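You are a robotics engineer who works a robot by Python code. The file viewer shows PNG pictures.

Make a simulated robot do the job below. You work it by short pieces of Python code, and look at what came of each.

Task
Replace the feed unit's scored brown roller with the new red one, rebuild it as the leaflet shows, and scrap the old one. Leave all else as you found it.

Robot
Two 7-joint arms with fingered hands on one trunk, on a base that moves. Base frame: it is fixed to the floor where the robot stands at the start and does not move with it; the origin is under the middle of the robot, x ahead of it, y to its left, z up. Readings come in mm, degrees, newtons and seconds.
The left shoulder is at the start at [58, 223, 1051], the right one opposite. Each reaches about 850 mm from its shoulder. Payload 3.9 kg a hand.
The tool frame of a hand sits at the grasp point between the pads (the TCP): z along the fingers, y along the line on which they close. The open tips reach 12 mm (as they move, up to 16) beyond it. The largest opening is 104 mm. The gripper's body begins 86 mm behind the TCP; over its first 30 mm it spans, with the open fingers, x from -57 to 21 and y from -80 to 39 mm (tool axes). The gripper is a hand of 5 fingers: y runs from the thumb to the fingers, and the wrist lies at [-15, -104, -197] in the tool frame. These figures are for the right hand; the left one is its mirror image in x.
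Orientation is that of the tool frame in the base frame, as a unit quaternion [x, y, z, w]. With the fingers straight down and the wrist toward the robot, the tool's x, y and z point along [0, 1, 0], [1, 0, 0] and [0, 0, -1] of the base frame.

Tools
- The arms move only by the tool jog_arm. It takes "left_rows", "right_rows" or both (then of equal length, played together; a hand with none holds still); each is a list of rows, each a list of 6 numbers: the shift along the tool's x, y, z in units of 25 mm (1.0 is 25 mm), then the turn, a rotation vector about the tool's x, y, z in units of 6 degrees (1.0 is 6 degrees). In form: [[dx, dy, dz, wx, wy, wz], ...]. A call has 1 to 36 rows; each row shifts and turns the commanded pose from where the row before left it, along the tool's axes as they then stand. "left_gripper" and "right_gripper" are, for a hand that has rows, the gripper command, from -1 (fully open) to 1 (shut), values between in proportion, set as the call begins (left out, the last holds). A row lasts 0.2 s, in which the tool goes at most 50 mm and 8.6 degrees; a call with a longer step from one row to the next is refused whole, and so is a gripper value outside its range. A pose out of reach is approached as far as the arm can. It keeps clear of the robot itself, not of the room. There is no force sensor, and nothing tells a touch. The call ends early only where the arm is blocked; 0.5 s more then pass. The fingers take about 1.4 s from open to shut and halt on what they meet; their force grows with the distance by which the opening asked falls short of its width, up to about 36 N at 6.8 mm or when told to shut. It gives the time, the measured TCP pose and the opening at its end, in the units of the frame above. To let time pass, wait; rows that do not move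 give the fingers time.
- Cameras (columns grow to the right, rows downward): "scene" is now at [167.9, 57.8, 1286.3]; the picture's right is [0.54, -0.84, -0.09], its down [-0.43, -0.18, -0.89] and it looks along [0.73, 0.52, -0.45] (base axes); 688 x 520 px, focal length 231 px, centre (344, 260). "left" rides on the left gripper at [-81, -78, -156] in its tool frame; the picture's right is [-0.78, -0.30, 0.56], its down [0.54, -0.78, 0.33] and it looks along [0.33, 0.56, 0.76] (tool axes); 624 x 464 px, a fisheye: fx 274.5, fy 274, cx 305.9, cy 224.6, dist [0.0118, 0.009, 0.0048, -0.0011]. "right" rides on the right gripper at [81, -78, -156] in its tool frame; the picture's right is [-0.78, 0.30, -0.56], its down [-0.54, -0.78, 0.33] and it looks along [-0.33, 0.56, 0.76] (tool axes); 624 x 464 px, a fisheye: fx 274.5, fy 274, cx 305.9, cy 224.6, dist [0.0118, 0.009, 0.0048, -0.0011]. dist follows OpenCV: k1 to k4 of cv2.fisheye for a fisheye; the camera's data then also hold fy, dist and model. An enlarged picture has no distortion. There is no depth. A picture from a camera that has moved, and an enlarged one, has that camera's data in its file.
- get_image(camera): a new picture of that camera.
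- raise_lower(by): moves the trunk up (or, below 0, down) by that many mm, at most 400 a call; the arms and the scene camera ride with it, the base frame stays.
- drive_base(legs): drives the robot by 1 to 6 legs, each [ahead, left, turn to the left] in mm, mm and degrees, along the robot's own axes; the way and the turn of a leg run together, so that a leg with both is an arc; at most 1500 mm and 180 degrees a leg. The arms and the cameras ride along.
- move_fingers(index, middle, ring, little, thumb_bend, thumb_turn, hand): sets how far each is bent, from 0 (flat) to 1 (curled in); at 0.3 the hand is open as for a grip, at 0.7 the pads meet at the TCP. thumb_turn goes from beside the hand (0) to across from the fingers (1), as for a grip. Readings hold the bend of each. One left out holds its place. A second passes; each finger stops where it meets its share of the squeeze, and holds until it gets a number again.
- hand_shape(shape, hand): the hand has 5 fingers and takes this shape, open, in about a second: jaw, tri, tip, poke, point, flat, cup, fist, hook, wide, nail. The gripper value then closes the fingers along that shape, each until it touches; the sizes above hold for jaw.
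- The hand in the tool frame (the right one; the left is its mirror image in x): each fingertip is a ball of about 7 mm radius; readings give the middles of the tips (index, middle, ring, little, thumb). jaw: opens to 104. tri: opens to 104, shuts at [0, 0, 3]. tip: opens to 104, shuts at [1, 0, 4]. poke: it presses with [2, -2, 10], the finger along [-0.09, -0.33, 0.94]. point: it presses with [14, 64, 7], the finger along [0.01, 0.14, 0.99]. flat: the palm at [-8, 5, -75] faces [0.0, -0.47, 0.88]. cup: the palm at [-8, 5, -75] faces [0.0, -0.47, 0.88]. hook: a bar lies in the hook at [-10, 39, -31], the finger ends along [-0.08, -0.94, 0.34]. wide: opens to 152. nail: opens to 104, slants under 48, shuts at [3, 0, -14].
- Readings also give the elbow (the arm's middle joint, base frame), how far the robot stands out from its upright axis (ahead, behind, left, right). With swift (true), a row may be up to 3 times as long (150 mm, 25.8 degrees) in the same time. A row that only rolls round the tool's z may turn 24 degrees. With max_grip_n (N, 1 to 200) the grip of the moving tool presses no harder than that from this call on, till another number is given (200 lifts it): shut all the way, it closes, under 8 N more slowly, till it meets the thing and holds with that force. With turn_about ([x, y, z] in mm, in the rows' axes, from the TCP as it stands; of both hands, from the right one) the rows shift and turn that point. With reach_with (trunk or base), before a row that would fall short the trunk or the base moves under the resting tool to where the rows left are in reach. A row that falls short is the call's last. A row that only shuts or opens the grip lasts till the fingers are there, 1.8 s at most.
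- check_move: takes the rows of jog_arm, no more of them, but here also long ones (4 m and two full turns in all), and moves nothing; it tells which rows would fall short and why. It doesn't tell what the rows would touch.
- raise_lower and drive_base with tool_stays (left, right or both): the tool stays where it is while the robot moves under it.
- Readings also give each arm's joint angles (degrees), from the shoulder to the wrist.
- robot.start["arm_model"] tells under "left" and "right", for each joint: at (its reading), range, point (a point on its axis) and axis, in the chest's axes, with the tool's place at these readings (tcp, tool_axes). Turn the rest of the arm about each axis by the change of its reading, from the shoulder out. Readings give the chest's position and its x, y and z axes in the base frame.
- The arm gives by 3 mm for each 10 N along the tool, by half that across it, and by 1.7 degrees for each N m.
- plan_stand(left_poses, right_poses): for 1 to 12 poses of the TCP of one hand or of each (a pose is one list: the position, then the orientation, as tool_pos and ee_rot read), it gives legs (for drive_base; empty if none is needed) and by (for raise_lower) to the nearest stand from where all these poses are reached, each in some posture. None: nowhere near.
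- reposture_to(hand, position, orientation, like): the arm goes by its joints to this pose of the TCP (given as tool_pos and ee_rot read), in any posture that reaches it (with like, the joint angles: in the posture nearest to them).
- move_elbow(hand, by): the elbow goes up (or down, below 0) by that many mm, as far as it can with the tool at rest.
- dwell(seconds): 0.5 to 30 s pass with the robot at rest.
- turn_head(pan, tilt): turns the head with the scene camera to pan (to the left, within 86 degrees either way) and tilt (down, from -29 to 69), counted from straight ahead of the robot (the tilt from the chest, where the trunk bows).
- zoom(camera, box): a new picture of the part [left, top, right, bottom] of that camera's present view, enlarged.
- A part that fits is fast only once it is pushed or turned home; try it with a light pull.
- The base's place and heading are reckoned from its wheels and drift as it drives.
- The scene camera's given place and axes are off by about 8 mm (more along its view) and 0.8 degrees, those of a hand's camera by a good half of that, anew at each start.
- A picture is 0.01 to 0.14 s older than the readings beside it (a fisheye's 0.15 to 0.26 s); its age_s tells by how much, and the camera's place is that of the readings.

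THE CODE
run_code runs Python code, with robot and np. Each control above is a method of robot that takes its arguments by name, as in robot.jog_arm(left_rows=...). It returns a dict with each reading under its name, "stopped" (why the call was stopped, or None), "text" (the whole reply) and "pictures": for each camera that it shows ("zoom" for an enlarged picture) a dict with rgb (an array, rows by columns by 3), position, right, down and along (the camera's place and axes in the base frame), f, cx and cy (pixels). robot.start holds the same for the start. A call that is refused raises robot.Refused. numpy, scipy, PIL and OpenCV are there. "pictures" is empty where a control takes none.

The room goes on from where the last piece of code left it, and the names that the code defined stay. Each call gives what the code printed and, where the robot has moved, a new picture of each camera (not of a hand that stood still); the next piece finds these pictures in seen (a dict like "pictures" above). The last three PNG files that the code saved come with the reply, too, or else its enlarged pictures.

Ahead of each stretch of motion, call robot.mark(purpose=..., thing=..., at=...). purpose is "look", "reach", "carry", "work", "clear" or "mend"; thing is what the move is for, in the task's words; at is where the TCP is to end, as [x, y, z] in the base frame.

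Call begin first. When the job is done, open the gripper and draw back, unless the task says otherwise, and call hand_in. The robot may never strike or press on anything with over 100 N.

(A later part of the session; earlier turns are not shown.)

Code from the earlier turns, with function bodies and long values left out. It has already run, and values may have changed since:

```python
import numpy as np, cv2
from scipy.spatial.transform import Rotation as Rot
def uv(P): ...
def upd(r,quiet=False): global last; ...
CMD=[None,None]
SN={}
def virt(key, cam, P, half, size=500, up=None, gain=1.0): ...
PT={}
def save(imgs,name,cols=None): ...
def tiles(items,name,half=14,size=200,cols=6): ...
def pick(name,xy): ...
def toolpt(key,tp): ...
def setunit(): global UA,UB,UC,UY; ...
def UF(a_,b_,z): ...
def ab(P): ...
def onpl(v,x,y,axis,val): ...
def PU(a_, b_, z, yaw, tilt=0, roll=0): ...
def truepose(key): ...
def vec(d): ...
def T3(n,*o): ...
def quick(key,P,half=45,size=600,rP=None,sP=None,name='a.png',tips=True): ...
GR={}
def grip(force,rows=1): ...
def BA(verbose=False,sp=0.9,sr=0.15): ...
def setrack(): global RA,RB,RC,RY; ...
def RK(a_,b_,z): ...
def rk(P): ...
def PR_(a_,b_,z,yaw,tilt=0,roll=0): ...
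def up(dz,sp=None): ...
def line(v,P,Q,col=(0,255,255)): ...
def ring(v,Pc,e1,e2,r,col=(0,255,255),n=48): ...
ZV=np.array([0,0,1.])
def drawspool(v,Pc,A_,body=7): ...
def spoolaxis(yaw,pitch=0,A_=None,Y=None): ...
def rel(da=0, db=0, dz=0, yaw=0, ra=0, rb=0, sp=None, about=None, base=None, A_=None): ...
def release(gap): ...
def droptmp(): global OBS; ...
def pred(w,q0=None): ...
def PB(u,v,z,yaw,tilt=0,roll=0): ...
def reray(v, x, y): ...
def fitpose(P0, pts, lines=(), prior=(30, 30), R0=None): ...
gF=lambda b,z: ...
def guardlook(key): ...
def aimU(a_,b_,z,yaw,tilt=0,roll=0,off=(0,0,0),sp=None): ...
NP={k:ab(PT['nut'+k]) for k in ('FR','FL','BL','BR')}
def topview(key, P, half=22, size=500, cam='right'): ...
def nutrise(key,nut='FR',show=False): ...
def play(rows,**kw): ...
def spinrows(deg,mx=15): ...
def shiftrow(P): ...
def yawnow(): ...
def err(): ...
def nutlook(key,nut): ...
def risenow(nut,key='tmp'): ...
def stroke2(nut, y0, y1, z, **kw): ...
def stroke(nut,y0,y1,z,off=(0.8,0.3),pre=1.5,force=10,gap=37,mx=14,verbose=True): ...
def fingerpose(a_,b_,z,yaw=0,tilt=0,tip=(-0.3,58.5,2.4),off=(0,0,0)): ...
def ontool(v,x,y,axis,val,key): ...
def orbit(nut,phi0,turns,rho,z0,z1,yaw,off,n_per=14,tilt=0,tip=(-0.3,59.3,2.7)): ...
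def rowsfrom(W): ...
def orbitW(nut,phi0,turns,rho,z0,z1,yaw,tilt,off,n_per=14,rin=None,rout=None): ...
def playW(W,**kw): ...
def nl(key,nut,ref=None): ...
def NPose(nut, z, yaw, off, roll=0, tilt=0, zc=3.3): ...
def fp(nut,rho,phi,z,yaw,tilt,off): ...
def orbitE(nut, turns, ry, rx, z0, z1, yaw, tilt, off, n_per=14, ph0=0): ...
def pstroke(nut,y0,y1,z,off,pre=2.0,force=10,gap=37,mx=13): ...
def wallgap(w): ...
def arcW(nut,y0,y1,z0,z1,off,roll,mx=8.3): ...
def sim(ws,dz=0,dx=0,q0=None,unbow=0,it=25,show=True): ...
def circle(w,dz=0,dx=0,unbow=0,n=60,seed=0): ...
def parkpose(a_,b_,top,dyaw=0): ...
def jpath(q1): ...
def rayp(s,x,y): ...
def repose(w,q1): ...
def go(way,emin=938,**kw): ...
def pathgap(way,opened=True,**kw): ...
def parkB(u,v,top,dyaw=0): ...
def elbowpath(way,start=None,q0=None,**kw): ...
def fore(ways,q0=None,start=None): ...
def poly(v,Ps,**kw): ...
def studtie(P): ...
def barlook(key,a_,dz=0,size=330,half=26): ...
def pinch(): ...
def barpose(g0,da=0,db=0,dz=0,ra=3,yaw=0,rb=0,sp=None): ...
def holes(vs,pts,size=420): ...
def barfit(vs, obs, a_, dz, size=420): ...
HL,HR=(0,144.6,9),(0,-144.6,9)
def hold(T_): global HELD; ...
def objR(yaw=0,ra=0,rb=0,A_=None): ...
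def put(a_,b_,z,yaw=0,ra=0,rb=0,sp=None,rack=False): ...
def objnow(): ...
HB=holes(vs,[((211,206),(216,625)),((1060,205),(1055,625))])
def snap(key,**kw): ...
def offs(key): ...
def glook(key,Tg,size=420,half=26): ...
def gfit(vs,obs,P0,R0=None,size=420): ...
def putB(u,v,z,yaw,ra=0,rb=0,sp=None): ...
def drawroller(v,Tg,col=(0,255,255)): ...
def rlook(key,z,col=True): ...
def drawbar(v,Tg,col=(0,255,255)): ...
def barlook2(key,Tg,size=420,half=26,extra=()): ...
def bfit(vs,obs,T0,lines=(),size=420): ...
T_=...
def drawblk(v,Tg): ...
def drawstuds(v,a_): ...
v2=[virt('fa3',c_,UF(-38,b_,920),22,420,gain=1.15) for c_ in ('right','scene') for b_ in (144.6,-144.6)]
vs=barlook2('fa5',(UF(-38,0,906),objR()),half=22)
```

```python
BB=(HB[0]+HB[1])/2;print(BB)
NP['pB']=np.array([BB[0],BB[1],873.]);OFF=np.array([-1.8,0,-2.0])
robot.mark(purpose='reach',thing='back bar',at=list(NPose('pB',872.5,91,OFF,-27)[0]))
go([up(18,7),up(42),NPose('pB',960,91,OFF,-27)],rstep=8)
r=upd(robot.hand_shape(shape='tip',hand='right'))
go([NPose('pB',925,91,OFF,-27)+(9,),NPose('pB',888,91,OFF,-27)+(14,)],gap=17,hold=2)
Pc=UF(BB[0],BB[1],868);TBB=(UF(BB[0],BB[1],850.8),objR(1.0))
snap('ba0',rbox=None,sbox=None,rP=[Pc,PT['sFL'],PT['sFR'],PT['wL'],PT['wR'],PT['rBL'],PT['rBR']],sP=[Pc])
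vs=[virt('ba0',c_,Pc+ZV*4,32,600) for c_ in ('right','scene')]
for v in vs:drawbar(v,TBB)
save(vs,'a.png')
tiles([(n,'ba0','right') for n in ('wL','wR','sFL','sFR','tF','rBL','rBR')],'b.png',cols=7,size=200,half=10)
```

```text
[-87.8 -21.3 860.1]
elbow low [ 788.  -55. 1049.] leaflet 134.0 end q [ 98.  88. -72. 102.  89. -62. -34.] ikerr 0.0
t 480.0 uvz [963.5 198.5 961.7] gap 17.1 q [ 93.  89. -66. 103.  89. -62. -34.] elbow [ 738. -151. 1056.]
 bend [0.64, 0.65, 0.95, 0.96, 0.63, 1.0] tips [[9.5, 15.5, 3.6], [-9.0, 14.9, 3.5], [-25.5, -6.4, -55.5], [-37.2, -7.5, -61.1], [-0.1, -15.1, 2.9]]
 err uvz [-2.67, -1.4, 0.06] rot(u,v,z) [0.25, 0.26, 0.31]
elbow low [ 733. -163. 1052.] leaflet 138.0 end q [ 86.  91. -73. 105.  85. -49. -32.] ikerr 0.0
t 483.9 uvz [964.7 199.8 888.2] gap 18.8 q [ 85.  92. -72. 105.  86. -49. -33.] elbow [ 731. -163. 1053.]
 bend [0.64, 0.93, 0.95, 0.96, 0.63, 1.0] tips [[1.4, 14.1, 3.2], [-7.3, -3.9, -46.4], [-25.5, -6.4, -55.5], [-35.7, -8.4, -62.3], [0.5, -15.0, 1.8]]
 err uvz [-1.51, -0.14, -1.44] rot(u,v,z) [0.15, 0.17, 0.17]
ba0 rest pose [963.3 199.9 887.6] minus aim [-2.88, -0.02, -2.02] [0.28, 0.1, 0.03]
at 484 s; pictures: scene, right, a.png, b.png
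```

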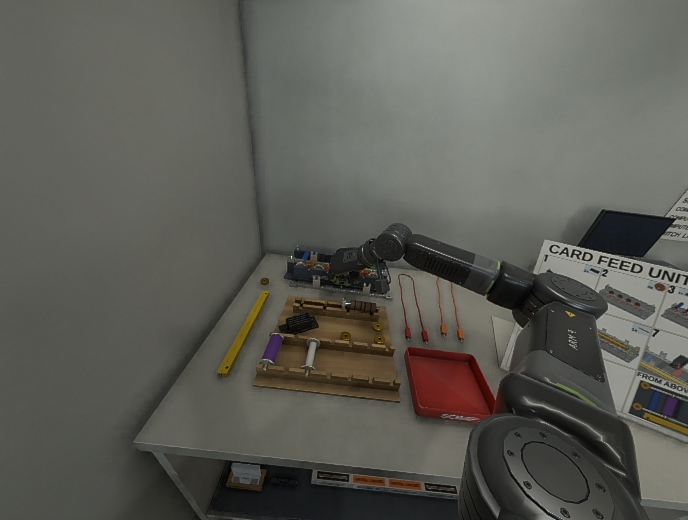

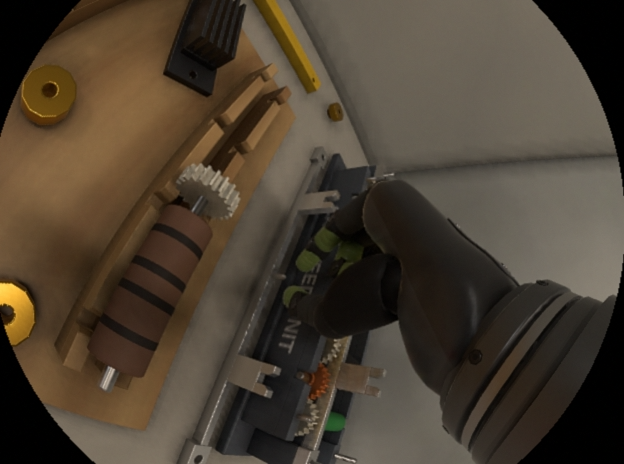

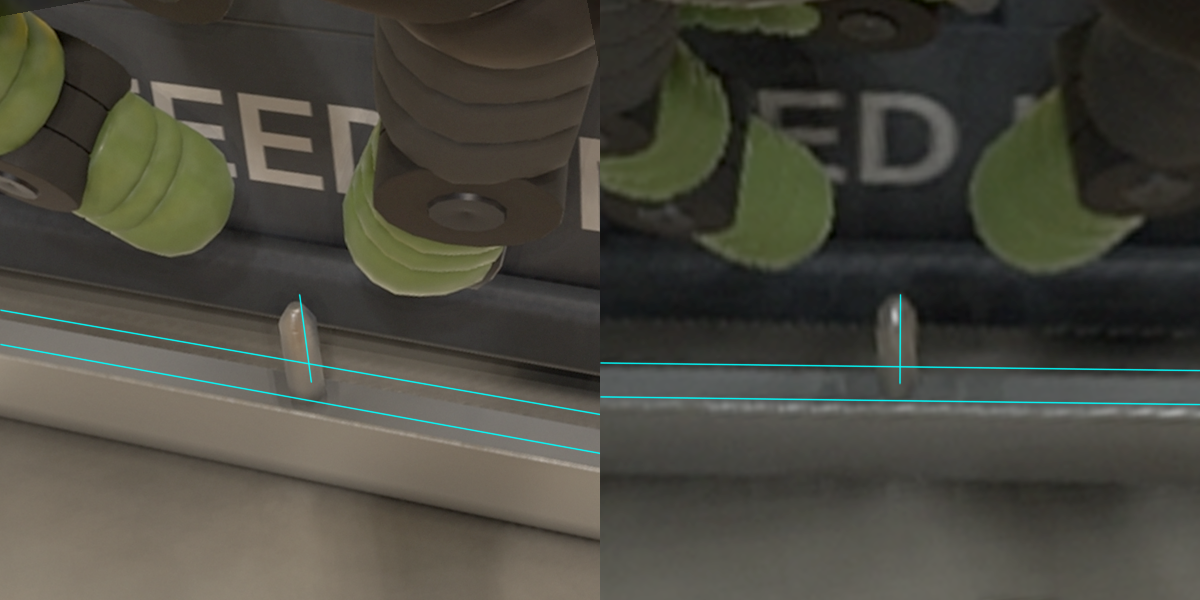

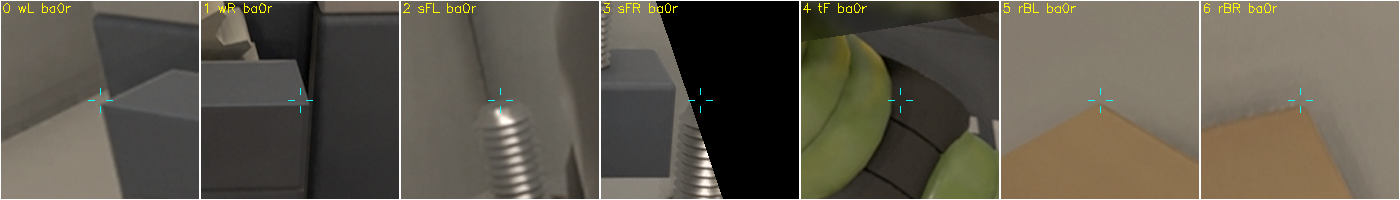

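```python
pick('b.png',[(107,106),(309,105),(501,106),(1100,103),(1306,107)]);BA();d,_=offs('ba0')
v2=[virt('ba0',c_,Pc+ZV*4,32,600) for c_ in ('right','scene')]
pp=[]
for v,xy in zip(vs,((305,392),(297,392))):
    o,dd=reray(v,*xy);X=o+dd*(860.8-o[2])/dd[2];pp.append(ab(X));print(ab(X))
tp=np.mean([ab(toolpt('ba0',SN['ba0']['tips'][k])) for k in (0,4)],0);print('tips mid',tp)
pin=np.mean(pp,0);dl=np.array([pin[0]-tp[0],pin[1]-tp[1],869.0-tp[2]]);print(dl)
assert abs(dl[0])<4 and abs(dl[1])<4 and -20<dl[2]<-10
go([rel(dl[0],dl[1],dl[2]*0.4,sp=5),rel(dl[0],dl[1],dl[2],sp=5)])
grip(8);print(err())
snap('ba1',rbox=None,sbox=None,rP=[Pc],sP=[Pc])
vs=[virt('ba1',c_,Pc+ZV*4,32,600) for c_ in ('right','scene')];save(vs,'a.png')
```

```text
cost 107.0 right [2.0, 2.35, -3.48, 0.33, -0.27, 0.01] scene [-3.22, -0.93, -6.85, 0.05, -0.42, 0.73] worst [('wL', 'm1', 'r', 0.92), ('tF', 'm1', 'r', 0.57), ('rBR', 'p2', 'r', 0.56)]
unit centre [1054.6  217.     0. ] yaw -2.71
ba0 true [-90.  -20.9 887.9] true-aim [-2.48, 0.38, -1.76] rot [0.28, 0.06, 0.12]
[-88.9 -20.6 860.8]
[-89.5 -21.  860.8]
tips mid [-89.7 -21.3 885.2]
[  0.5   0.5 -16.2]
elbow low [ 734. -163. 1051.] leaflet 138.0 end q [ 84.  91. -74. 105.  84. -47. -32.] ikerr 0.0
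t 485.1 uvz [965.1 199.7 871.7] gap 18.8 q [ 83.  92. -73. 105.  86. -46. -33.] elbow [ 729. -161. 1054.]
 bend [0.64, 0.93, 0.95, 0.96, 0.63, 1.0] tips [[1.1, 14.5, 4.1], [-7.3, -3.9, -46.4], [-25.5, -6.4, -55.5], [-35.7, -8.4, -62.3], [-0.2, -16.8, 3.5]]
 err uvz [-1.63, -0.66, -1.72] rot(u,v,z) [0.15, 0.17, 0.17]
t 486.1 uvz [965.  200.  872.1] gap 1.6 q [ 83.  92. -73. 105.  86. -46. -33.] elbow [ 729. -161. 1054.]
 bend [0.68, 0.93, 0.95, 0.96, 0.7, 1.0] tips [[1.3, 8.9, 4.0], [-7.3, -3.9, -46.4], [-25.5, -6.4, -55.5], [-35.7, -8.4, -62.3], [-0.6, -8.4, 3.0]]
[-1.7 -0.5 -1.3]
ba1 rest pose [964.6 200.5 872.7] minus aim [-2.13, 0.1, -0.74] [0.34, 0.15, 0.16]
at 486 s; pictures: scene, right, a.png
```

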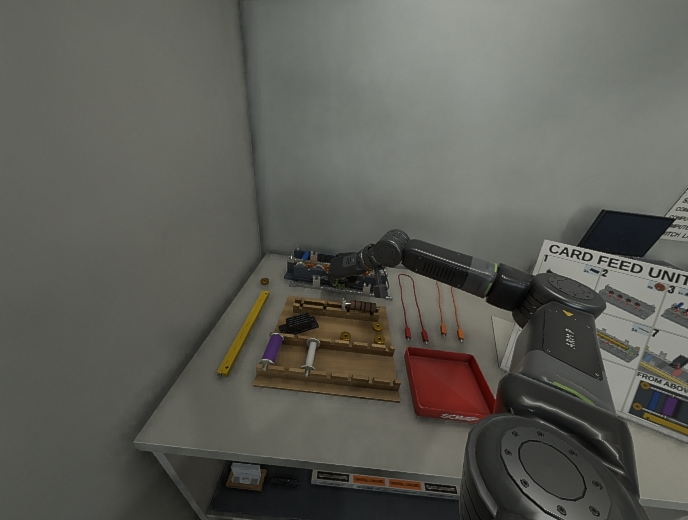

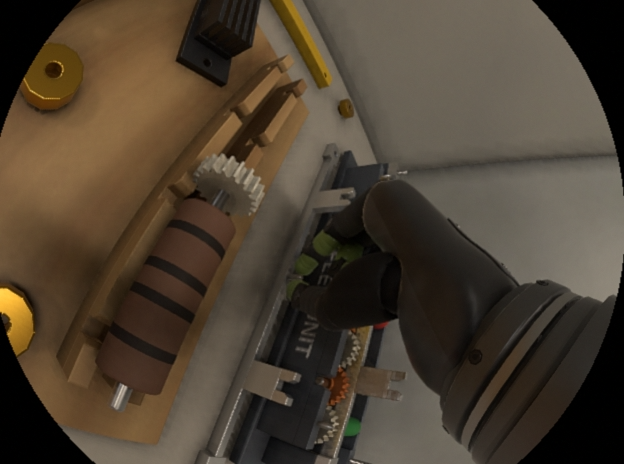

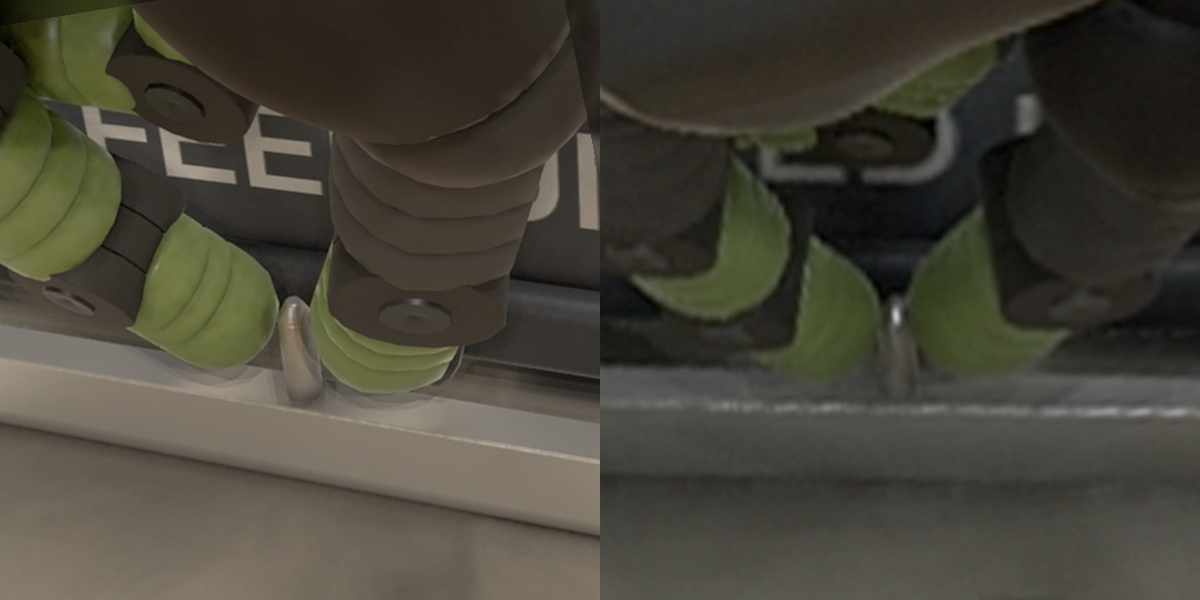

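```python
go([rel(-0.3,0,-2.6)],gap=10,step=2,quiet=True)
grip(10,rows=2);print(err())
p0=(CMD[0].copy(),CMD[1].copy())
robot.mark(purpose='carry',thing='back bar',at=list(rel(-30,19,0)[0]))
go([barpose(p0,-0.5,0,2.5,0,0,sp=2),barpose(p0,-15,9,2.8,0,0.4,sp=5)],step=5,hold=1)
vs=barlook2('ba2',(UF(-104,-12,853),objR(1.4)),half=26)
```

```text
t 488.0 uvz [965.4 200.5 872.2] gap 11.3 q [ 83.  92. -74. 105.  85. -46. -33.] elbow [ 731. -162. 1052.]
 bend [0.71, 0.99, 1.0, 1.0, 0.67, 1.0] tips [[2.0, 6.3, 1.8], [-8.1, -3.7, -57.3], [-24.5, -6.1, -64.3], [-36.1, -7.5, -69.0], [-0.9, -6.5, 1.2]]
[-1.   0.   1.4]
elbow low [ 734. -162. 1051.] leaflet 138.0 end q [ 84.  91. -73. 108.  82. -47. -28.] ikerr 0.0
t 489.6 uvz [948.9 209.5 871.5] gap 8.6 q [ 83.  92. -73. 108.  82. -46. -28.] elbow [ 733. -159. 1054.]
 bend [0.7, 0.99, 1.0, 1.0, 0.68, 1.0] tips [[0.8, 7.9, 2.5], [-8.0, -3.0, -55.3], [-24.0, -4.8, -63.8], [-36.5, -6.3, -69.0], [0.3, -7.6, 2.6]]
 err uvz [-2.98, -0.58, -2.12] rot(u,v,z) [0.15, 0.17, -0.23]
ba2 rest pose [949.  208.4 870.9] minus aim [-2.83, -1.75, -2.72] [0.29, 0.19, -0.35]
at 490 s; pictures: scene, right, a.png
```

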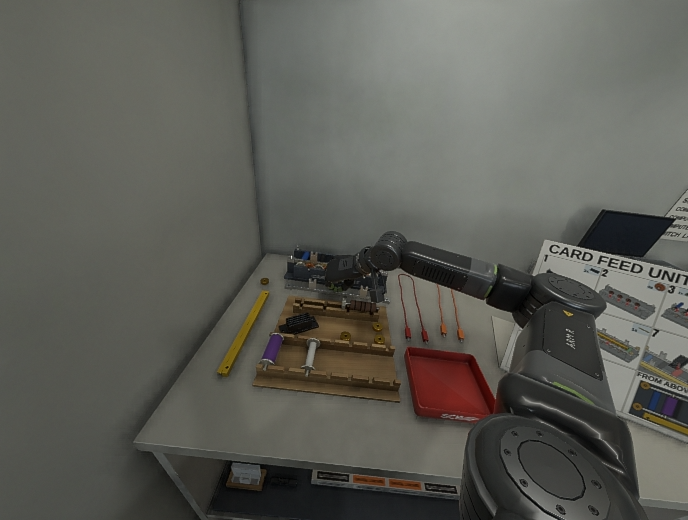

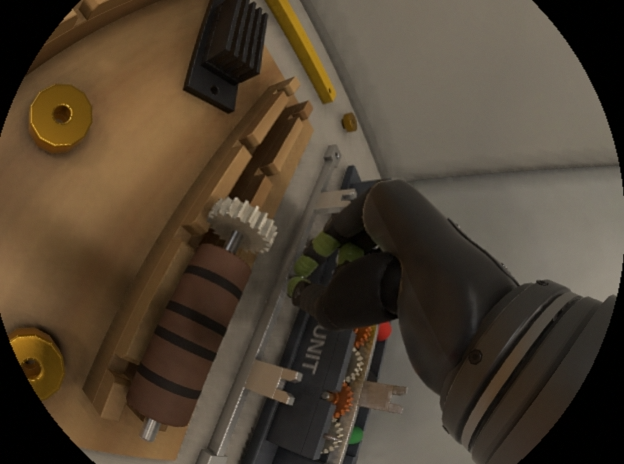

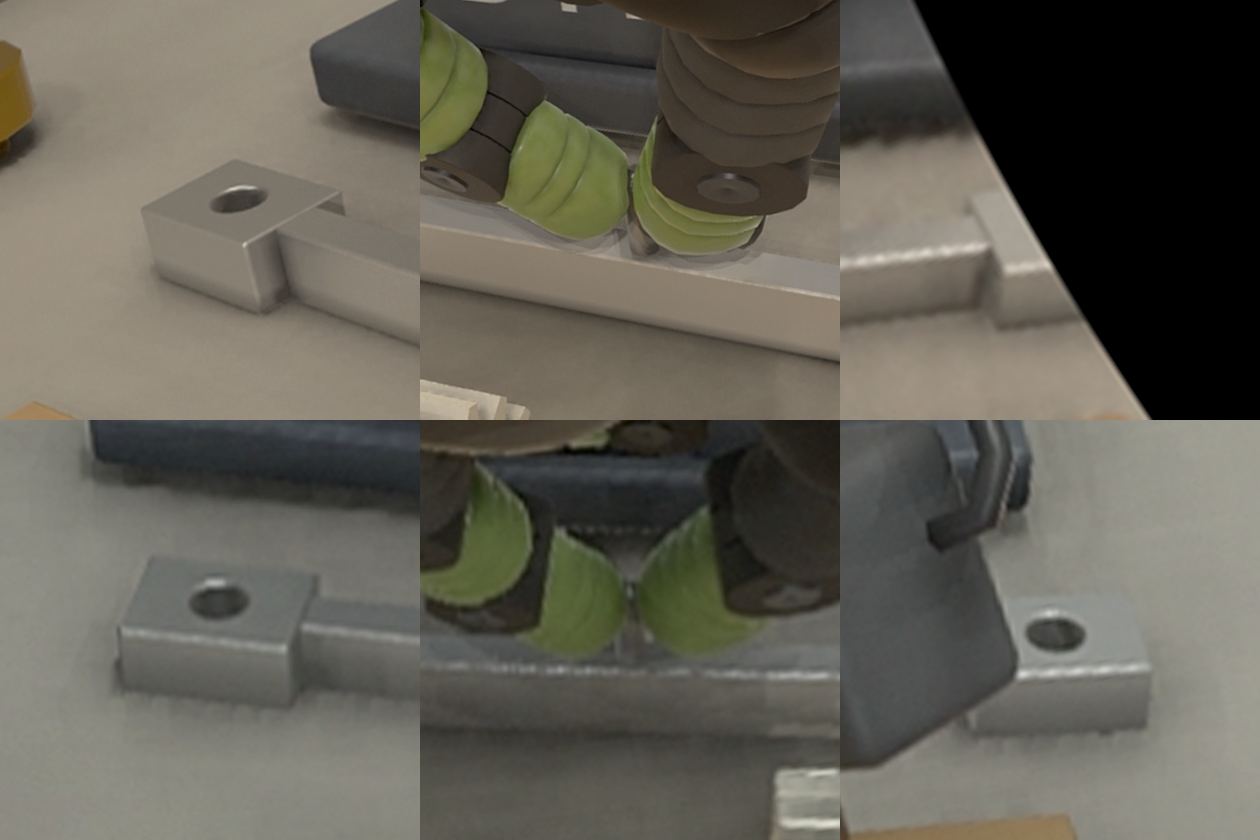

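```python
go([barpose(p0,-29,20,2.4,0,1.4,sp=5)],step=5,quiet=True)
robot.mark(purpose='clear',thing='back bar',at=list(up(70)[0]))
release(16)
vs=barlook2('ba3',(UF(-119,-1,850.8),objR(2)),half=26)
```

```text
t 491.8 uvz [936.4 220.8 871.8] gap 14.0 q [ 83.  91. -73. 111.  80. -46. -26.] elbow [ 734. -160. 1053.]
 bend [0.67, 0.99, 1.0, 1.0, 0.66, 1.0] tips [[0.5, 10.6, 3.5], [-8.0, -3.0, -55.3], [-24.0, -4.8, -63.8], [-36.5, -6.3, -69.0], [0.5, -10.7, 2.2]]
ba3 rest pose [935.3 218.3 872. ] minus aim [-3.09, -3.47, -1.21] [0.37, 0.28, -0.27]
at 492 s; pictures: scene, right, a.png
```

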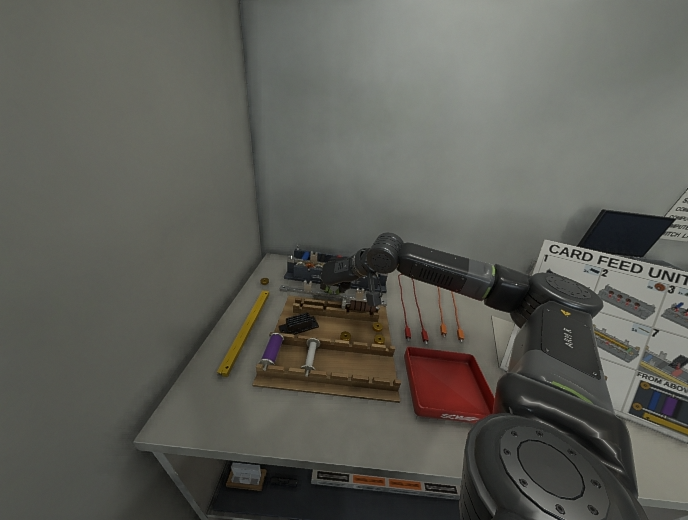

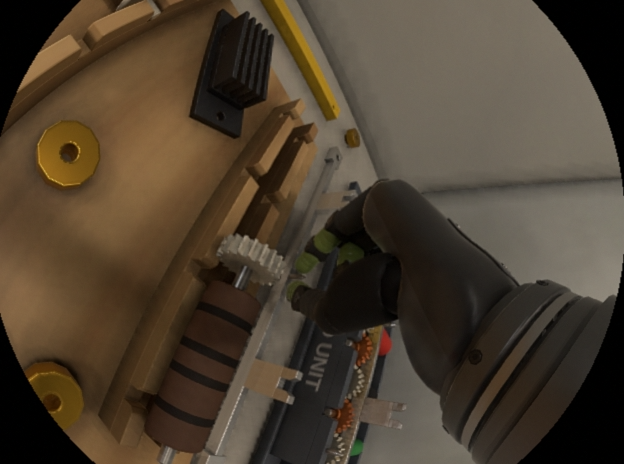

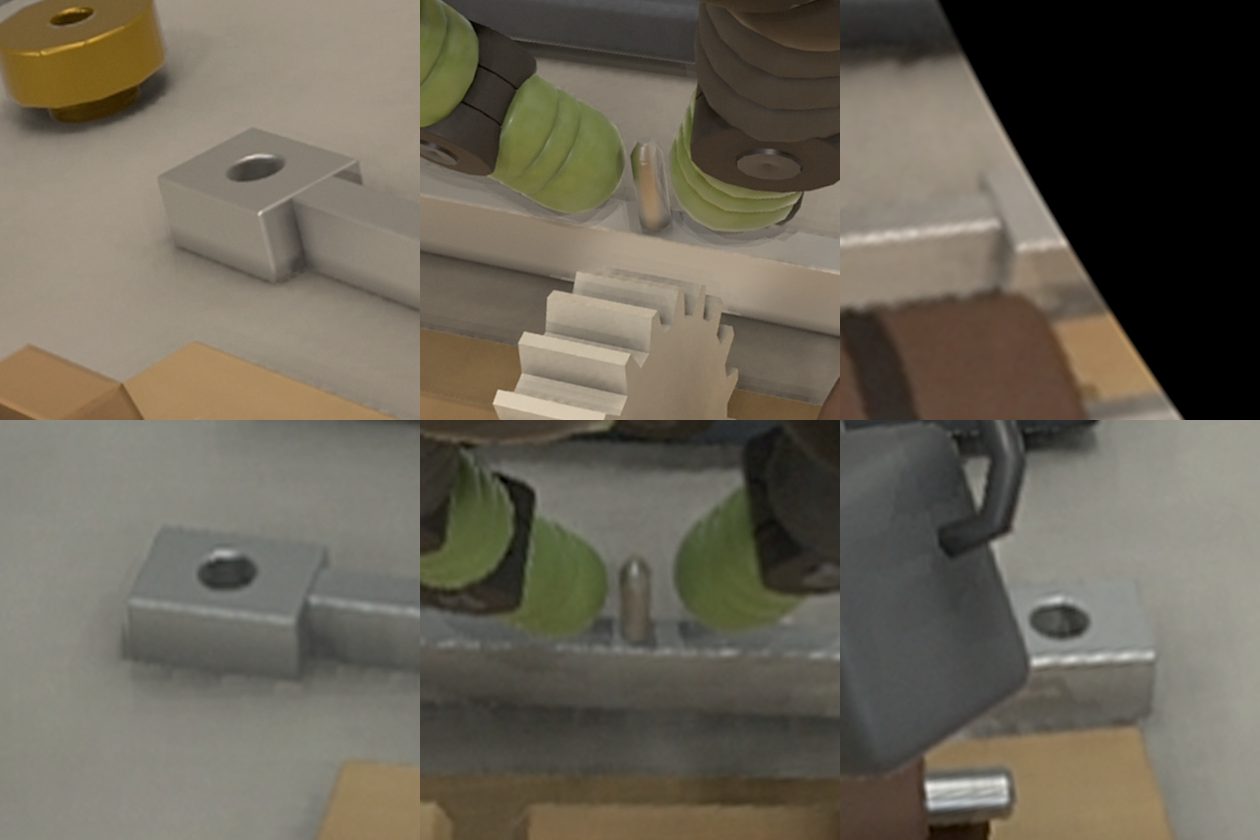

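```python
def onz(v,x,y,z):
    o,dd=reray(v,x,y);return ab(o+dd*(z-o[2])/dd[2])
Lh,Rh_=onz(vs[3],226,149,859.8),onz(vs[5],220,200,859.8);print(Lh,Rh_,onz(vs[0],256,167,859.8))
BB=(Lh+Rh_)/2;YB=np.degrees(-(Lh-Rh_)[0]/(Lh-Rh_)[1]);print(BB,YB)
OFF=np.array([-2.0,-0.3,-1.2])
robot.mark(purpose='reach',thing='back bar',at=list(aimU(BB[0],BB[1]+1.5,862.5,YB)[0]))
go([up(16,7),up(45),aimU(BB[0]-2,BB[1]+2,945,YB,-4,off=OFF)],rstep=8)
r=upd(robot.hand_shape(shape='tri',hand='right'))
go([aimU(BB[0],BB[1]+2,925,YB,-4,off=OFF,sp=4.5),aimU(BB[0],BB[1]+2,880,YB,-4,off=OFF,sp=14)],gap=14,hold=2)
TBB=(UF(BB[0],BB[1],850.8),objR(YB));Pc=UF(BB[0],BB[1],860)
snap('ba4',rbox=None,sbox=None,rP=[Pc,TBB[0]+TBB[1]@np.array(HL),PT['sFL'],PT['sBL'],PT['wL'],PT['rBL'],PT['tF']],sP=[Pc])
vs=[virt('ba4',c_,Pc+ZV*8,42,600) for c_ in ('right','scene')]
for v in vs:drawbar(v,TBB)
save(vs,'a.png')
tiles([(n,'ba4','right') for n in ('wL','sFL','sBL','tF','rBL')],'b.png',cols=7,size=200,half=10)
```

```text
[-115.5  143.8  859.8] [-115.8 -146.2  859.8] [-116.9  142.1  859.8]
[-115.6   -1.2  859.8] -0.055268213926727316
elbow low [ 783.  -72. 1043.] leaflet 127.0 end q [  92.   72.  -65.  109.   51. -103.   78.] ikerr 0.0
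t 495.8 uvz [937.1 222.5 945.5] gap 14.7 q [  92.   73.  -65.  110.   52. -102.   78.] elbow [ 783.  -72. 1045.]
 bend [0.63, 0.93, 0.95, 0.96, 0.65, 1.0] tips [[0.8, 15.3, 4.3], [-7.9, -3.9, -46.4], [-25.6, -7.4, -55.4], [-35.2, -9.1, -61.8], [0.4, -15.4, 3.7]]
 err uvz [-2.07, -1.09, -0.7] rot(u,v,z) [0.36, 0.3, 0.11]
elbow low [ 778.  -83. 1031.] leaflet 999.0 end q [ 85.  74. -69. 111.  48. -95.  84.] ikerr 0.0
t 499.4 uvz [939.  222.1 881.5] gap 12.4 q [ 84.  75. -68. 112.  48. -94.  84.] elbow [ 777.  -83. 1031.]
 bend [0.64, 0.64, 0.95, 0.96, 0.65, 1.0] tips [[7.3, 14.2, 3.9], [-8.7, 13.8, 3.5], [-24.9, -7.2, -55.4], [-37.2, -8.3, -62.0], [-0.1, -15.2, 2.7]]
 err uvz [-2.15, -1.35, 0.3] rot(u,v,z) [0.21, 0.34, 0.11]
ba4 rest pose [939.6 222.8 881.4] minus aim [-1.57, -0.69, 0.16] [0.26, 0.27, -0.05]
at 499 s; pictures: scene, right, a.png, b.png
```

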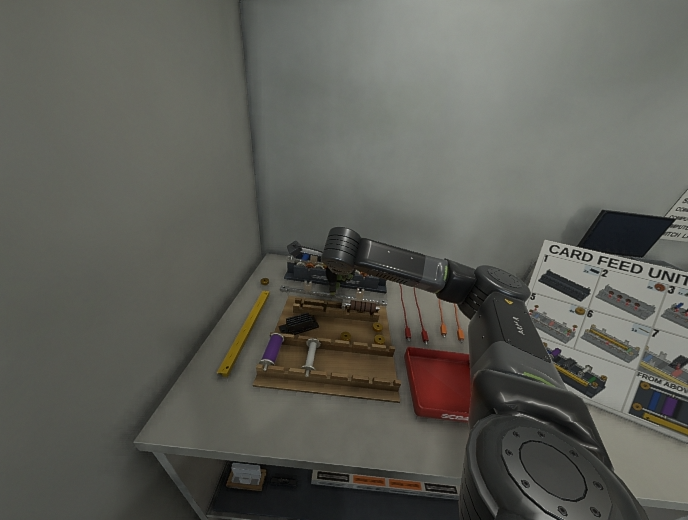

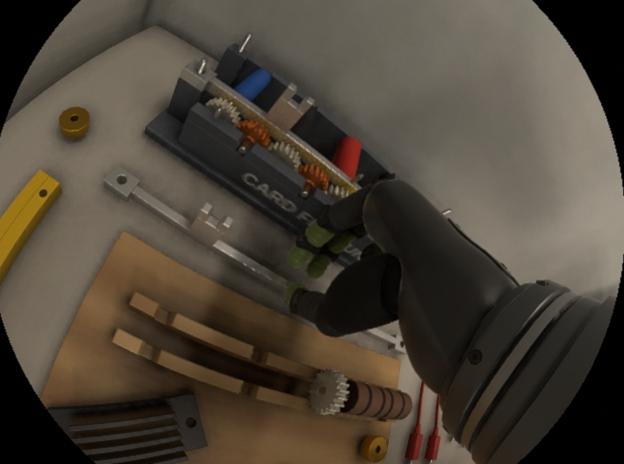

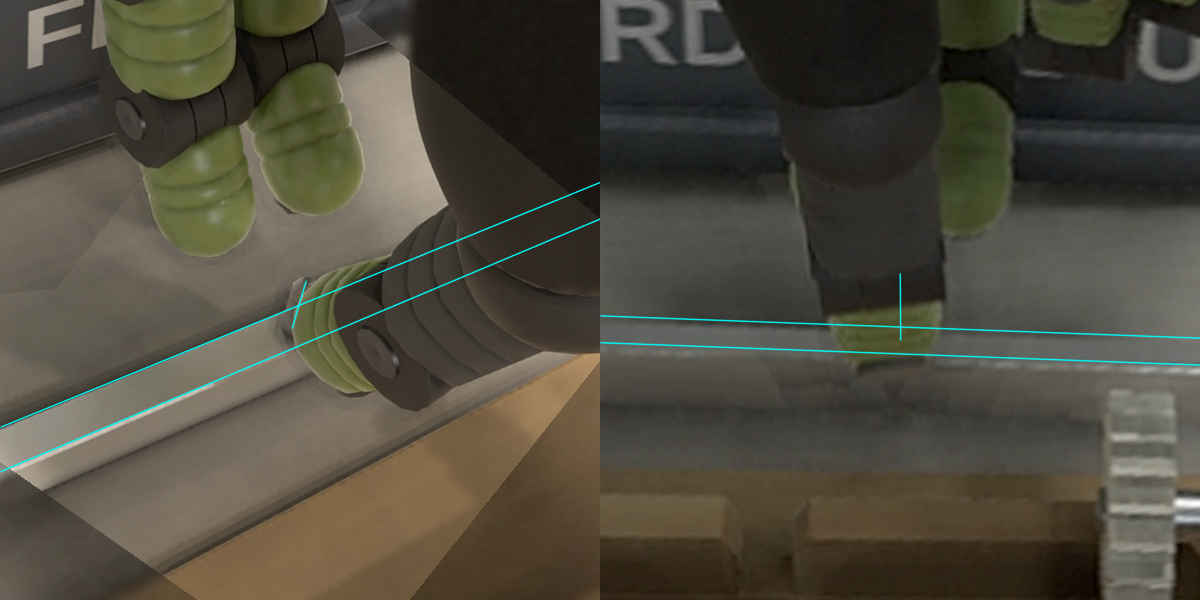

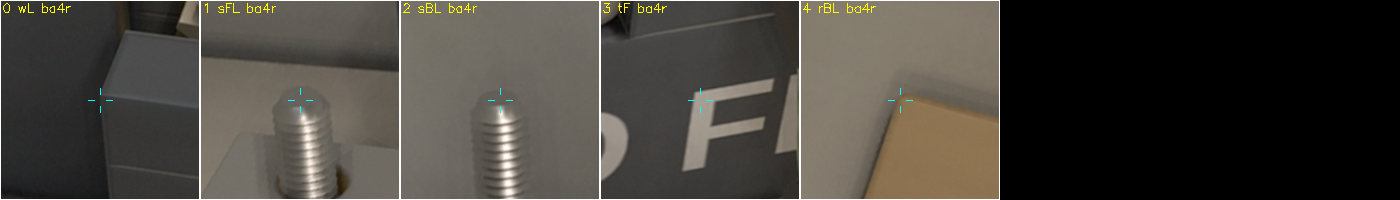

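```python
pick('b.png',[(101,96),(302,97),(499,100),(695,93),(903,97)]);BA();d,_=offs('ba4')
tp=np.array([TBB[1].T@(toolpt('ba4',SN['ba4']['tips'][k])-TBB[0]) for k in (0,1,4)]);print(tp.round(1))
mid=(tp[:2].mean(0)+tp[2])/2;dl=np.array([-0.6-mid[0],0.8-mid[1],8.9-mid[2]]);print(dl)
assert abs(dl[0])<4 and abs(dl[1])<4 and -22<dl[2]<-12
go([rel(dl[0],dl[1],dl[2]*0.3,sp=5),rel(dl[0],dl[1],dl[2],sp=6)])
grip(9);print(err());GR['barB2']=(CMD[0].copy(),CMD[1].copy())
hold(TBB)
robot.mark(purpose='carry',thing='back bar',at=list(put(38,0,908)[0]))
go([up(16,4)],hold=2)
vs=barlook2('ba5',objnow(),extra=[PT['sFL'],PT['sBL'],PT['wL'],PT['rBL']])
tiles([(n,'ba5','right') for n in ('wL','sFL','sBL','tF','rBL')],'b.png',cols=7,size=200,half=10)
```

```text
cost 109.0 right [1.94, 2.32, -3.44, 0.32, -0.26, 0.01] scene [-3.18, -0.93, -6.7, 0.05, -0.42, 0.73] worst [('wL', 'm1', 'r', 0.91), ('tF', 'm1', 'r', 0.61), ('rBR', 'p2', 'r', 0.56)]
unit centre [1054.6  217.     0. ] yaw -2.71
ba4 true [-115.9    0.4  881.3] true-aim [-2.27, -0.74, 0.09] rot [0.29, 0.22, -0.15]
[[ 14.2   8.8  27.6]
 [ 13.7  -7.2  27.9]
 [-15.3   1.5  26.8]]
[  0.1  -0.4 -18.4]
elbow low [ 777.  -85. 1026.] leaflet 999.0 end q [ 82.  74. -69. 111.  46. -93.  85.] ikerr 0.0
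t 500.5 uvz [938.2 222.1 863.3] gap 12.2 q [ 82.  75. -69. 112.  46. -92.  85.] elbow [ 775.  -85. 1029.]
 bend [0.64, 0.64, 0.95, 0.96, 0.65, 1.0] tips [[7.3, 14.2, 3.9], [-8.7, 13.8, 3.5], [-24.9, -7.2, -55.4], [-37.2, -8.3, -62.0], [-0.1, -15.2, 2.7]]
 err uvz [-2.96, -0.97, 0.45] rot(u,v,z) [0.24, 0.08, -0.05]
t 501.5 uvz [937.9 224.1 862.9] gap 2.2 q [ 82.  75. -69. 112.  47. -92.  85.] elbow [ 775.  -85. 1029.]
 bend [0.69, 0.69, 0.96, 0.98, 0.69, 1.0] tips [[8.1, 7.9, 3.6], [-8.2, 7.5, 3.4], [-24.6, -7.0, -58.0], [-36.1, -7.9, -64.3], [0.3, -9.2, 2.8]]
[-3.4  0.9  0.1]
elbow low [ 776.  -84. 1026.] leaflet 999.0 end q [ 83.  74. -68. 111.  47. -94.  83.] ikerr 0.0
t 503.2 uvz [939.5 222.4 878.3] gap 1.5 q [ 86.  75. -71. 112.  48. -94.  84.] elbow [ 779.  -83. 1032.]
 bend [0.7, 0.7, 1.0, 1.0, 0.69, 1.0] tips [[8.1, 7.0, 3.8], [-9.6, 7.8, 3.6], [-24.9, -5.3, -64.6], [-36.8, -6.5, -70.6], [0.3, -10.3, 3.6]]
 err uvz [-1.73, -0.61, -0.55] rot(u,v,z) [0.27, 0.24, 0.11]
ba5 rest pose [940.7 223.4 877.5] minus aim [-0.46, 0.38, -1.31] [0.4, 0.21, -0.16]
at 503 s; pictures: scene, right, a.png, b.png
```

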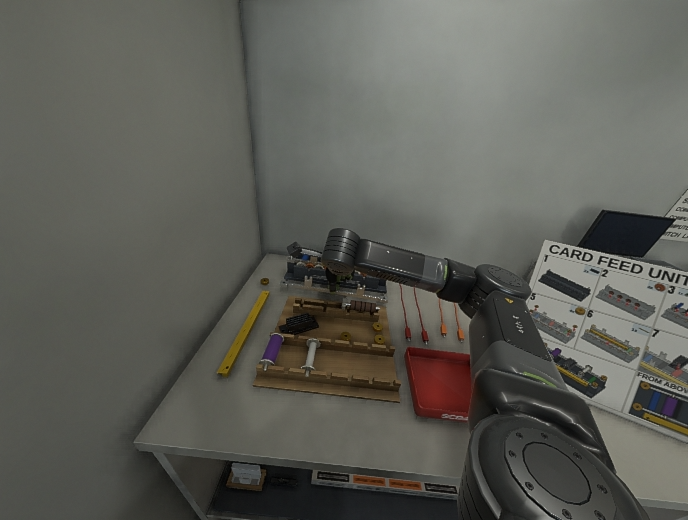

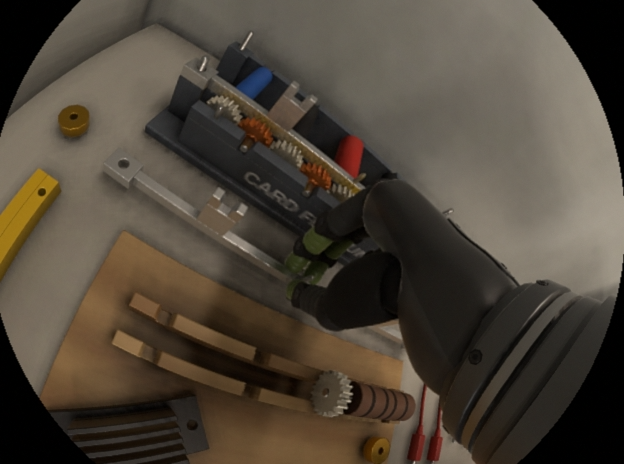

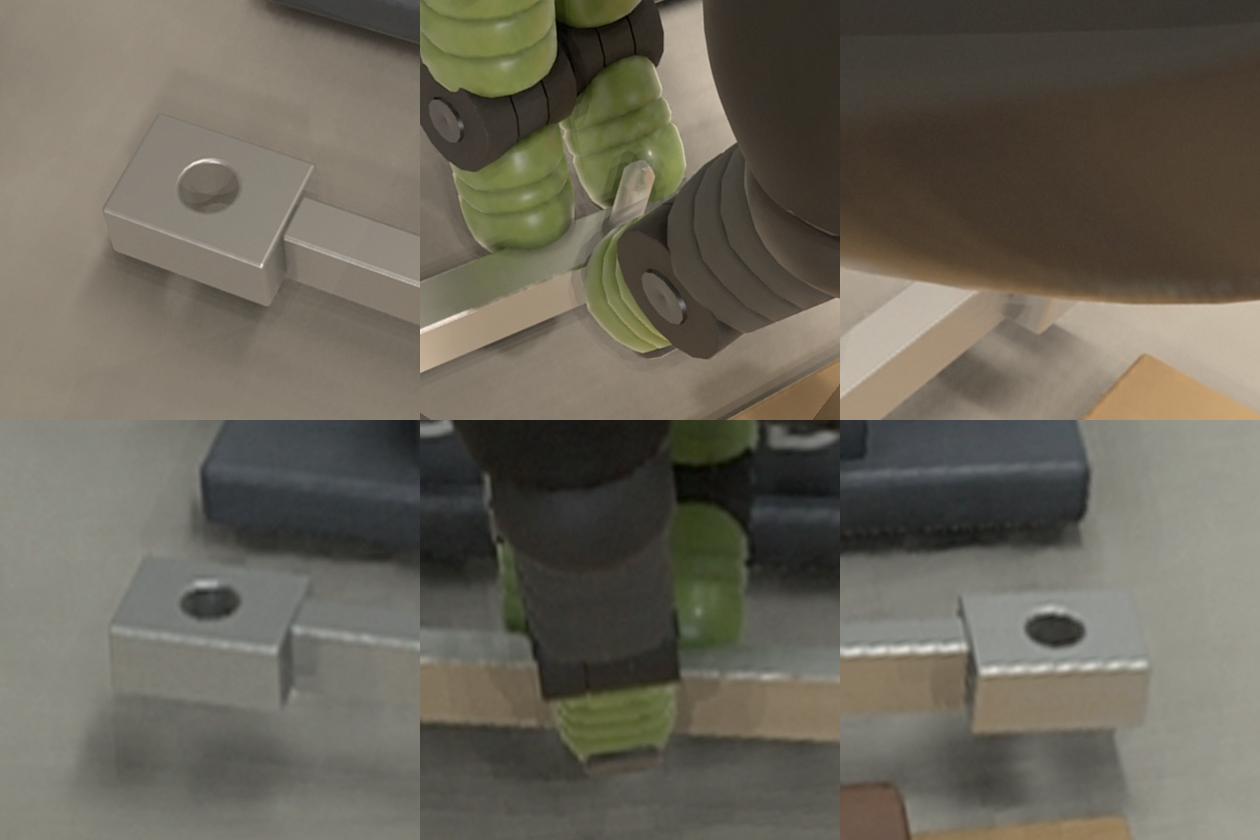

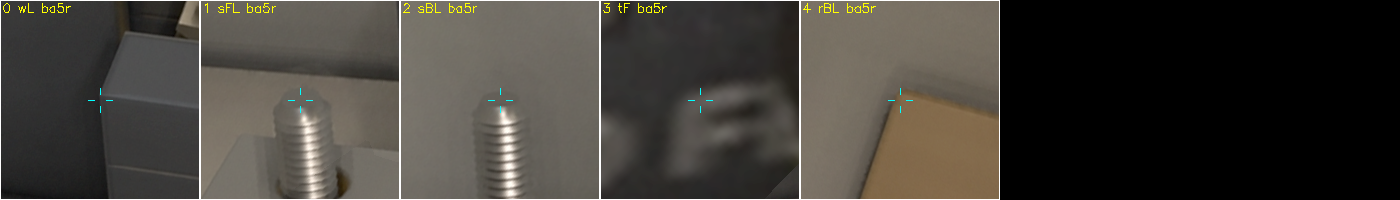

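```python
pick('b.png',[(101,96),(302,98),(499,102),(897,95)]);BA();d,_=offs('ba5')
CF,CI=155.3,133.9
T_=bfit(vs,[(0,208,185,HL),(0,104,210,(-8,CF,9)),(0,263,266,(-8,CI,9)),(0,158,114,(8,CF,9)),(0,314,165,(8,CI,9)),(0,270,306,(-8,CI,0)),(1,641,165,(0,0,22)),(2,1041,334,(-8,-CI,0)),
 (3,210,600,HL),(3,110,628,(-8,CF,9)),(3,282,649,(-8,CI,9)),(3,145,556,(8,CF,9)),(3,312,577,(8,CI,9)),(3,282,710,(-8,CI,0)),(5,1055,627,HR),(5,972,668,(-8,-CI,9)),(5,1150,665,(-8,-CF,9)),(5,973,733,(-8,-CI,0))],objnow())
hold(T_)
print('hand tilt when level',Rot.from_matrix(PU(0,0,0,0)[1].T@put(38,0,920)[1]).as_euler('xyz',degrees=True).round(1))
go([put(-115,0,915,0,0,1),put(-95,0,950,0,0,0),put(-55,0,960,0,0,0),put(-10,0,960,0,0,0),put(32,0,945,0,0,0,sp=16),put(38.5,0,935,0,0,0,sp=8),put(38.5,0,928.5,0,0,0,sp=4)],step=24,rstep=3,hold=2)
vs=barlook2('ba6',(UF(38,0,922),objR()),half=22,extra=[PT['sFL'],PT['wL'],PT['wR'],PT['sFR']])
tiles([(n,'ba6','right') for n in ('wL','wR','sFL','sFR')]+[(n,'ba6','scene') for n in ('sFL','sFR','wL','wR')],'b.png',cols=4,size=200,half=10)
```

```text
cost 110.8 right [1.91, 2.28, -3.4, 0.31, -0.26, 0.01] scene [-3.14, -0.97, -6.64, 0.04, -0.42, 0.73] worst [('wL', 'm1', 'r', 0.94), ('tF', 'm1', 'r', 0.61), ('rBR', 'p2', 'r', 0.56)]
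unit centre [1054.7  217.     0. ] yaw -2.71
ba5 true [-114.5    0.8  877.7] true-aim [-0.83, 0.11, -1.19] rot [0.34, 0.11, -0.12]
shift [0.09, -0.24, -0.85] rot(a,b,z) [0.84, 0.99, 0.0] sd [0.18, 0.1, 0.16, 0.09, 0.79, 0.09] maxres 0.65
origin [-115.6   -1.4  865.9] ra,rb,yaw [ 0.8  1.  -0.1] hole bottoms [-115.4  143.1  868.1] [-115.7 -146.   863.8]
hand tilt when level [-5.  -0.8  0. ]
elbow low [ 778.  -82. 1034.] leaflet 999.0 end q [ 95.  63. -68.  72.  47. -84.  55.] ikerr 0.0
t 507.2 uvz [1092.9  217.6  939.8] gap 0.5 q [ 93.  64. -66.  73.  46. -84.  56.] elbow [ 799.  -21. 1042.]
 bend [0.69, 0.69, 1.0, 1.0, 0.69, 1.0] tips [[9.4, 6.7, 3.8], [-7.9, 7.3, 4.7], [-25.1, -3.9, -66.6], [-36.8, -6.5, -70.6], [0.3, -10.3, 3.6]]
 err uvz [-2.07, 0.16, -1.6] rot(u,v,z) [0.44, 0.19, -0.03]
ba6 rest pose [1093.1  216.6  940.3] minus aim [-1.86, -0.8, -1.08] [0.5, 0.28, -0.14]
at 507 s; pictures: scene, right, a.png, b.png
```

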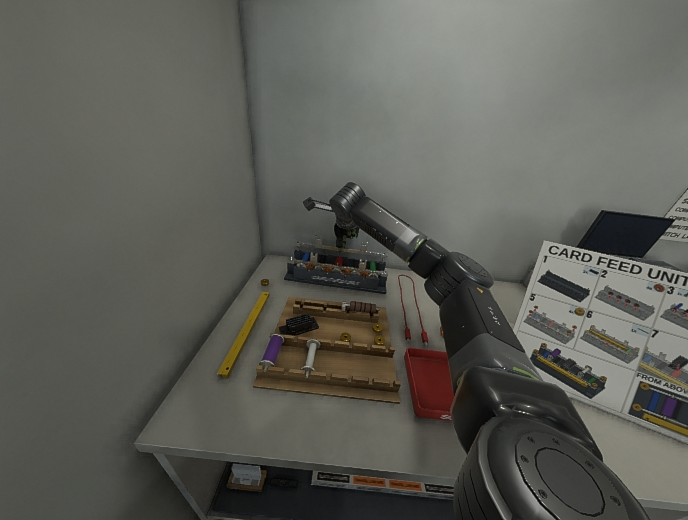

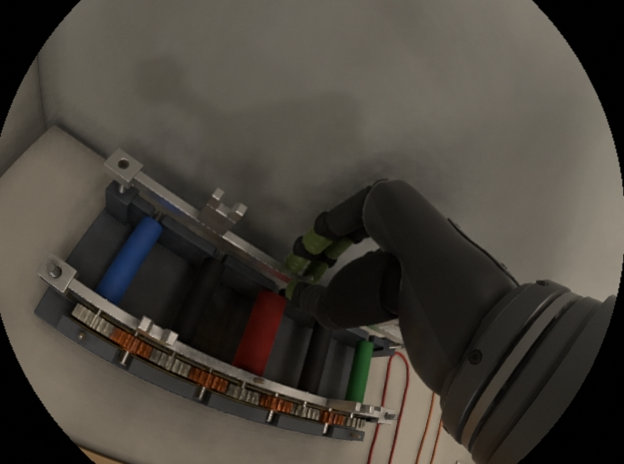

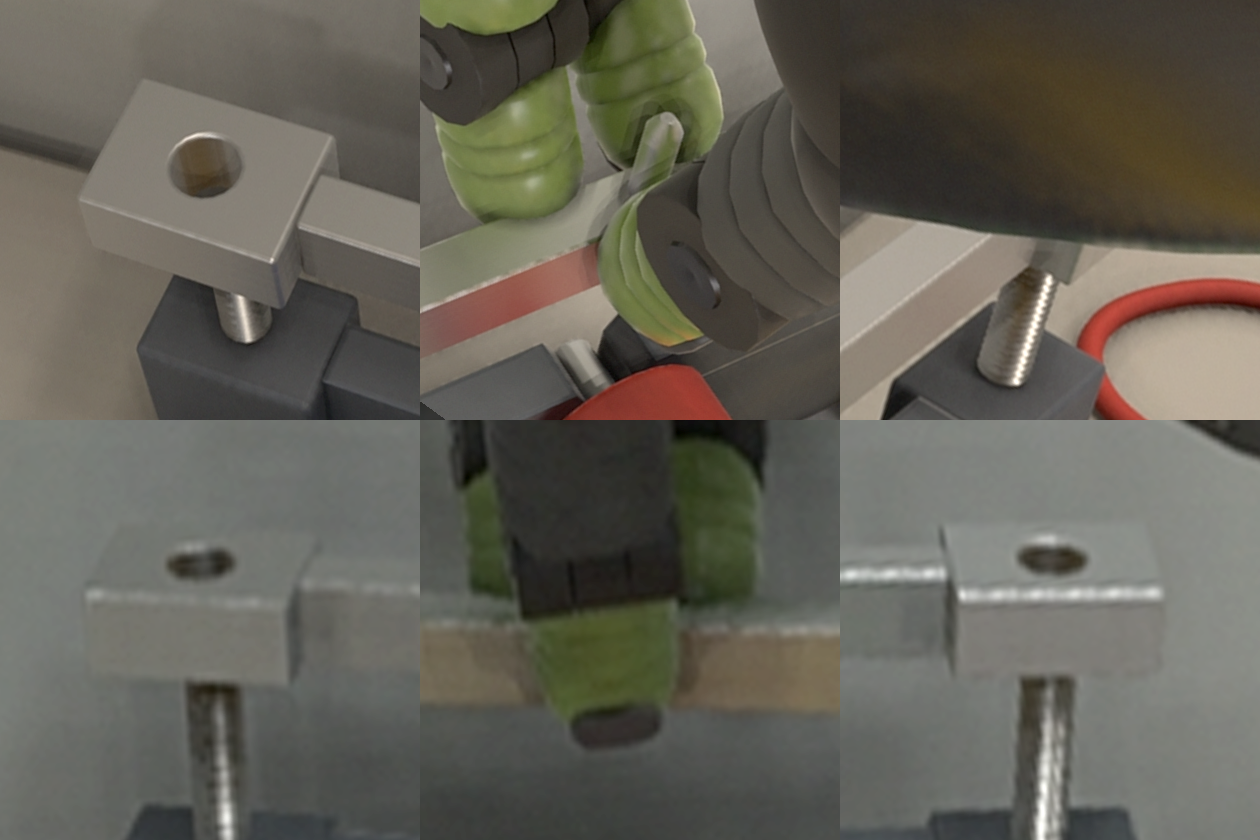

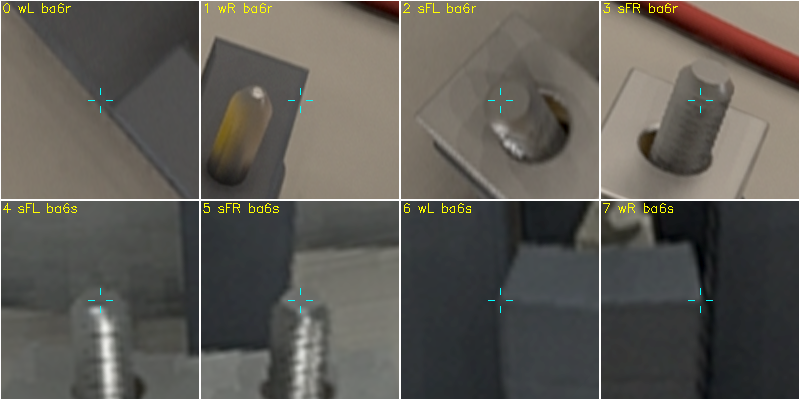

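```python
pick('b.png',[(109,115),(309,69),(508,100),(710,72),(100,297),(301,298),(501,302),(702,303)]);BA();d,_=offs('ba6')
T_=bfit(vs,[(0,206,164,HL),(0,79,202,(-8,CF,9)),(0,273,262,(-8,CI,9)),(0,145,78,(8,CF,9)),(0,334,136,(8,CI,9)),(0,280,310,(-8,CI,0)),(1,668,120,(0,0,22)),(2,1066,285,(-8,-CI,0)),
 (3,200,561,HL),(3,86,594,(-8,CF,9)),(3,285,603,(-8,CI,9)),(3,289,685,(-8,CI,0)),(3,91,675,(-8,CF,0)),(5,1053,557,HR),(5,956,595,(-8,-CI,9)),(5,1165,594,(-8,-CF,9)),(5,954,675,(-8,-CI,0))],objnow())
print(ab(PT['sBL']),ab(PT['sBR']))
v2=[virt('ba6',c_,UF(38,b_,920),22,420,gain=1.15) for c_ in ('right','scene') for b_ in (144.6,-144.6)]
for v in v2:drawblk(v,T_);drawstuds(v,37.9)
save(v2,'a.png',2)
```

```text
cost 120.4 right [1.95, 2.18, -3.39, 0.3, -0.26, 0.03] scene [-3.17, -1.05, -6.74, 0.04, -0.41, 0.74] worst [('wL', 'm1', 'r', 1.0), ('tF', 'm1', 'r', 0.6), ('rBR', 'p2', 'r', 0.56)]
unit centre [1054.6  216.9    0. ] yaw -2.74
ba6 true [ 38.3   3.2 938.2] true-aim [-1.96, 0.75, -3.23] rot [0.51, 0.23, -0.17]
shift [-0.83, 0.44, -1.42] rot(a,b,z) [-0.02, -1.41, 0.17] sd [0.19, 0.09, 0.16, 0.07, 0.88, 0.08] maxres 1.23
origin [ 37.7   0.6 927.1] ra,rb,yaw [-0.  -1.4  0.2] hole bottoms [ 37.2 145.2 927. ] [  38.2 -144.   927.1]
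[ 38.  144.6 923.3] [  37.9 -144.5  923.4]
at 507 s; pictures: a.png
```

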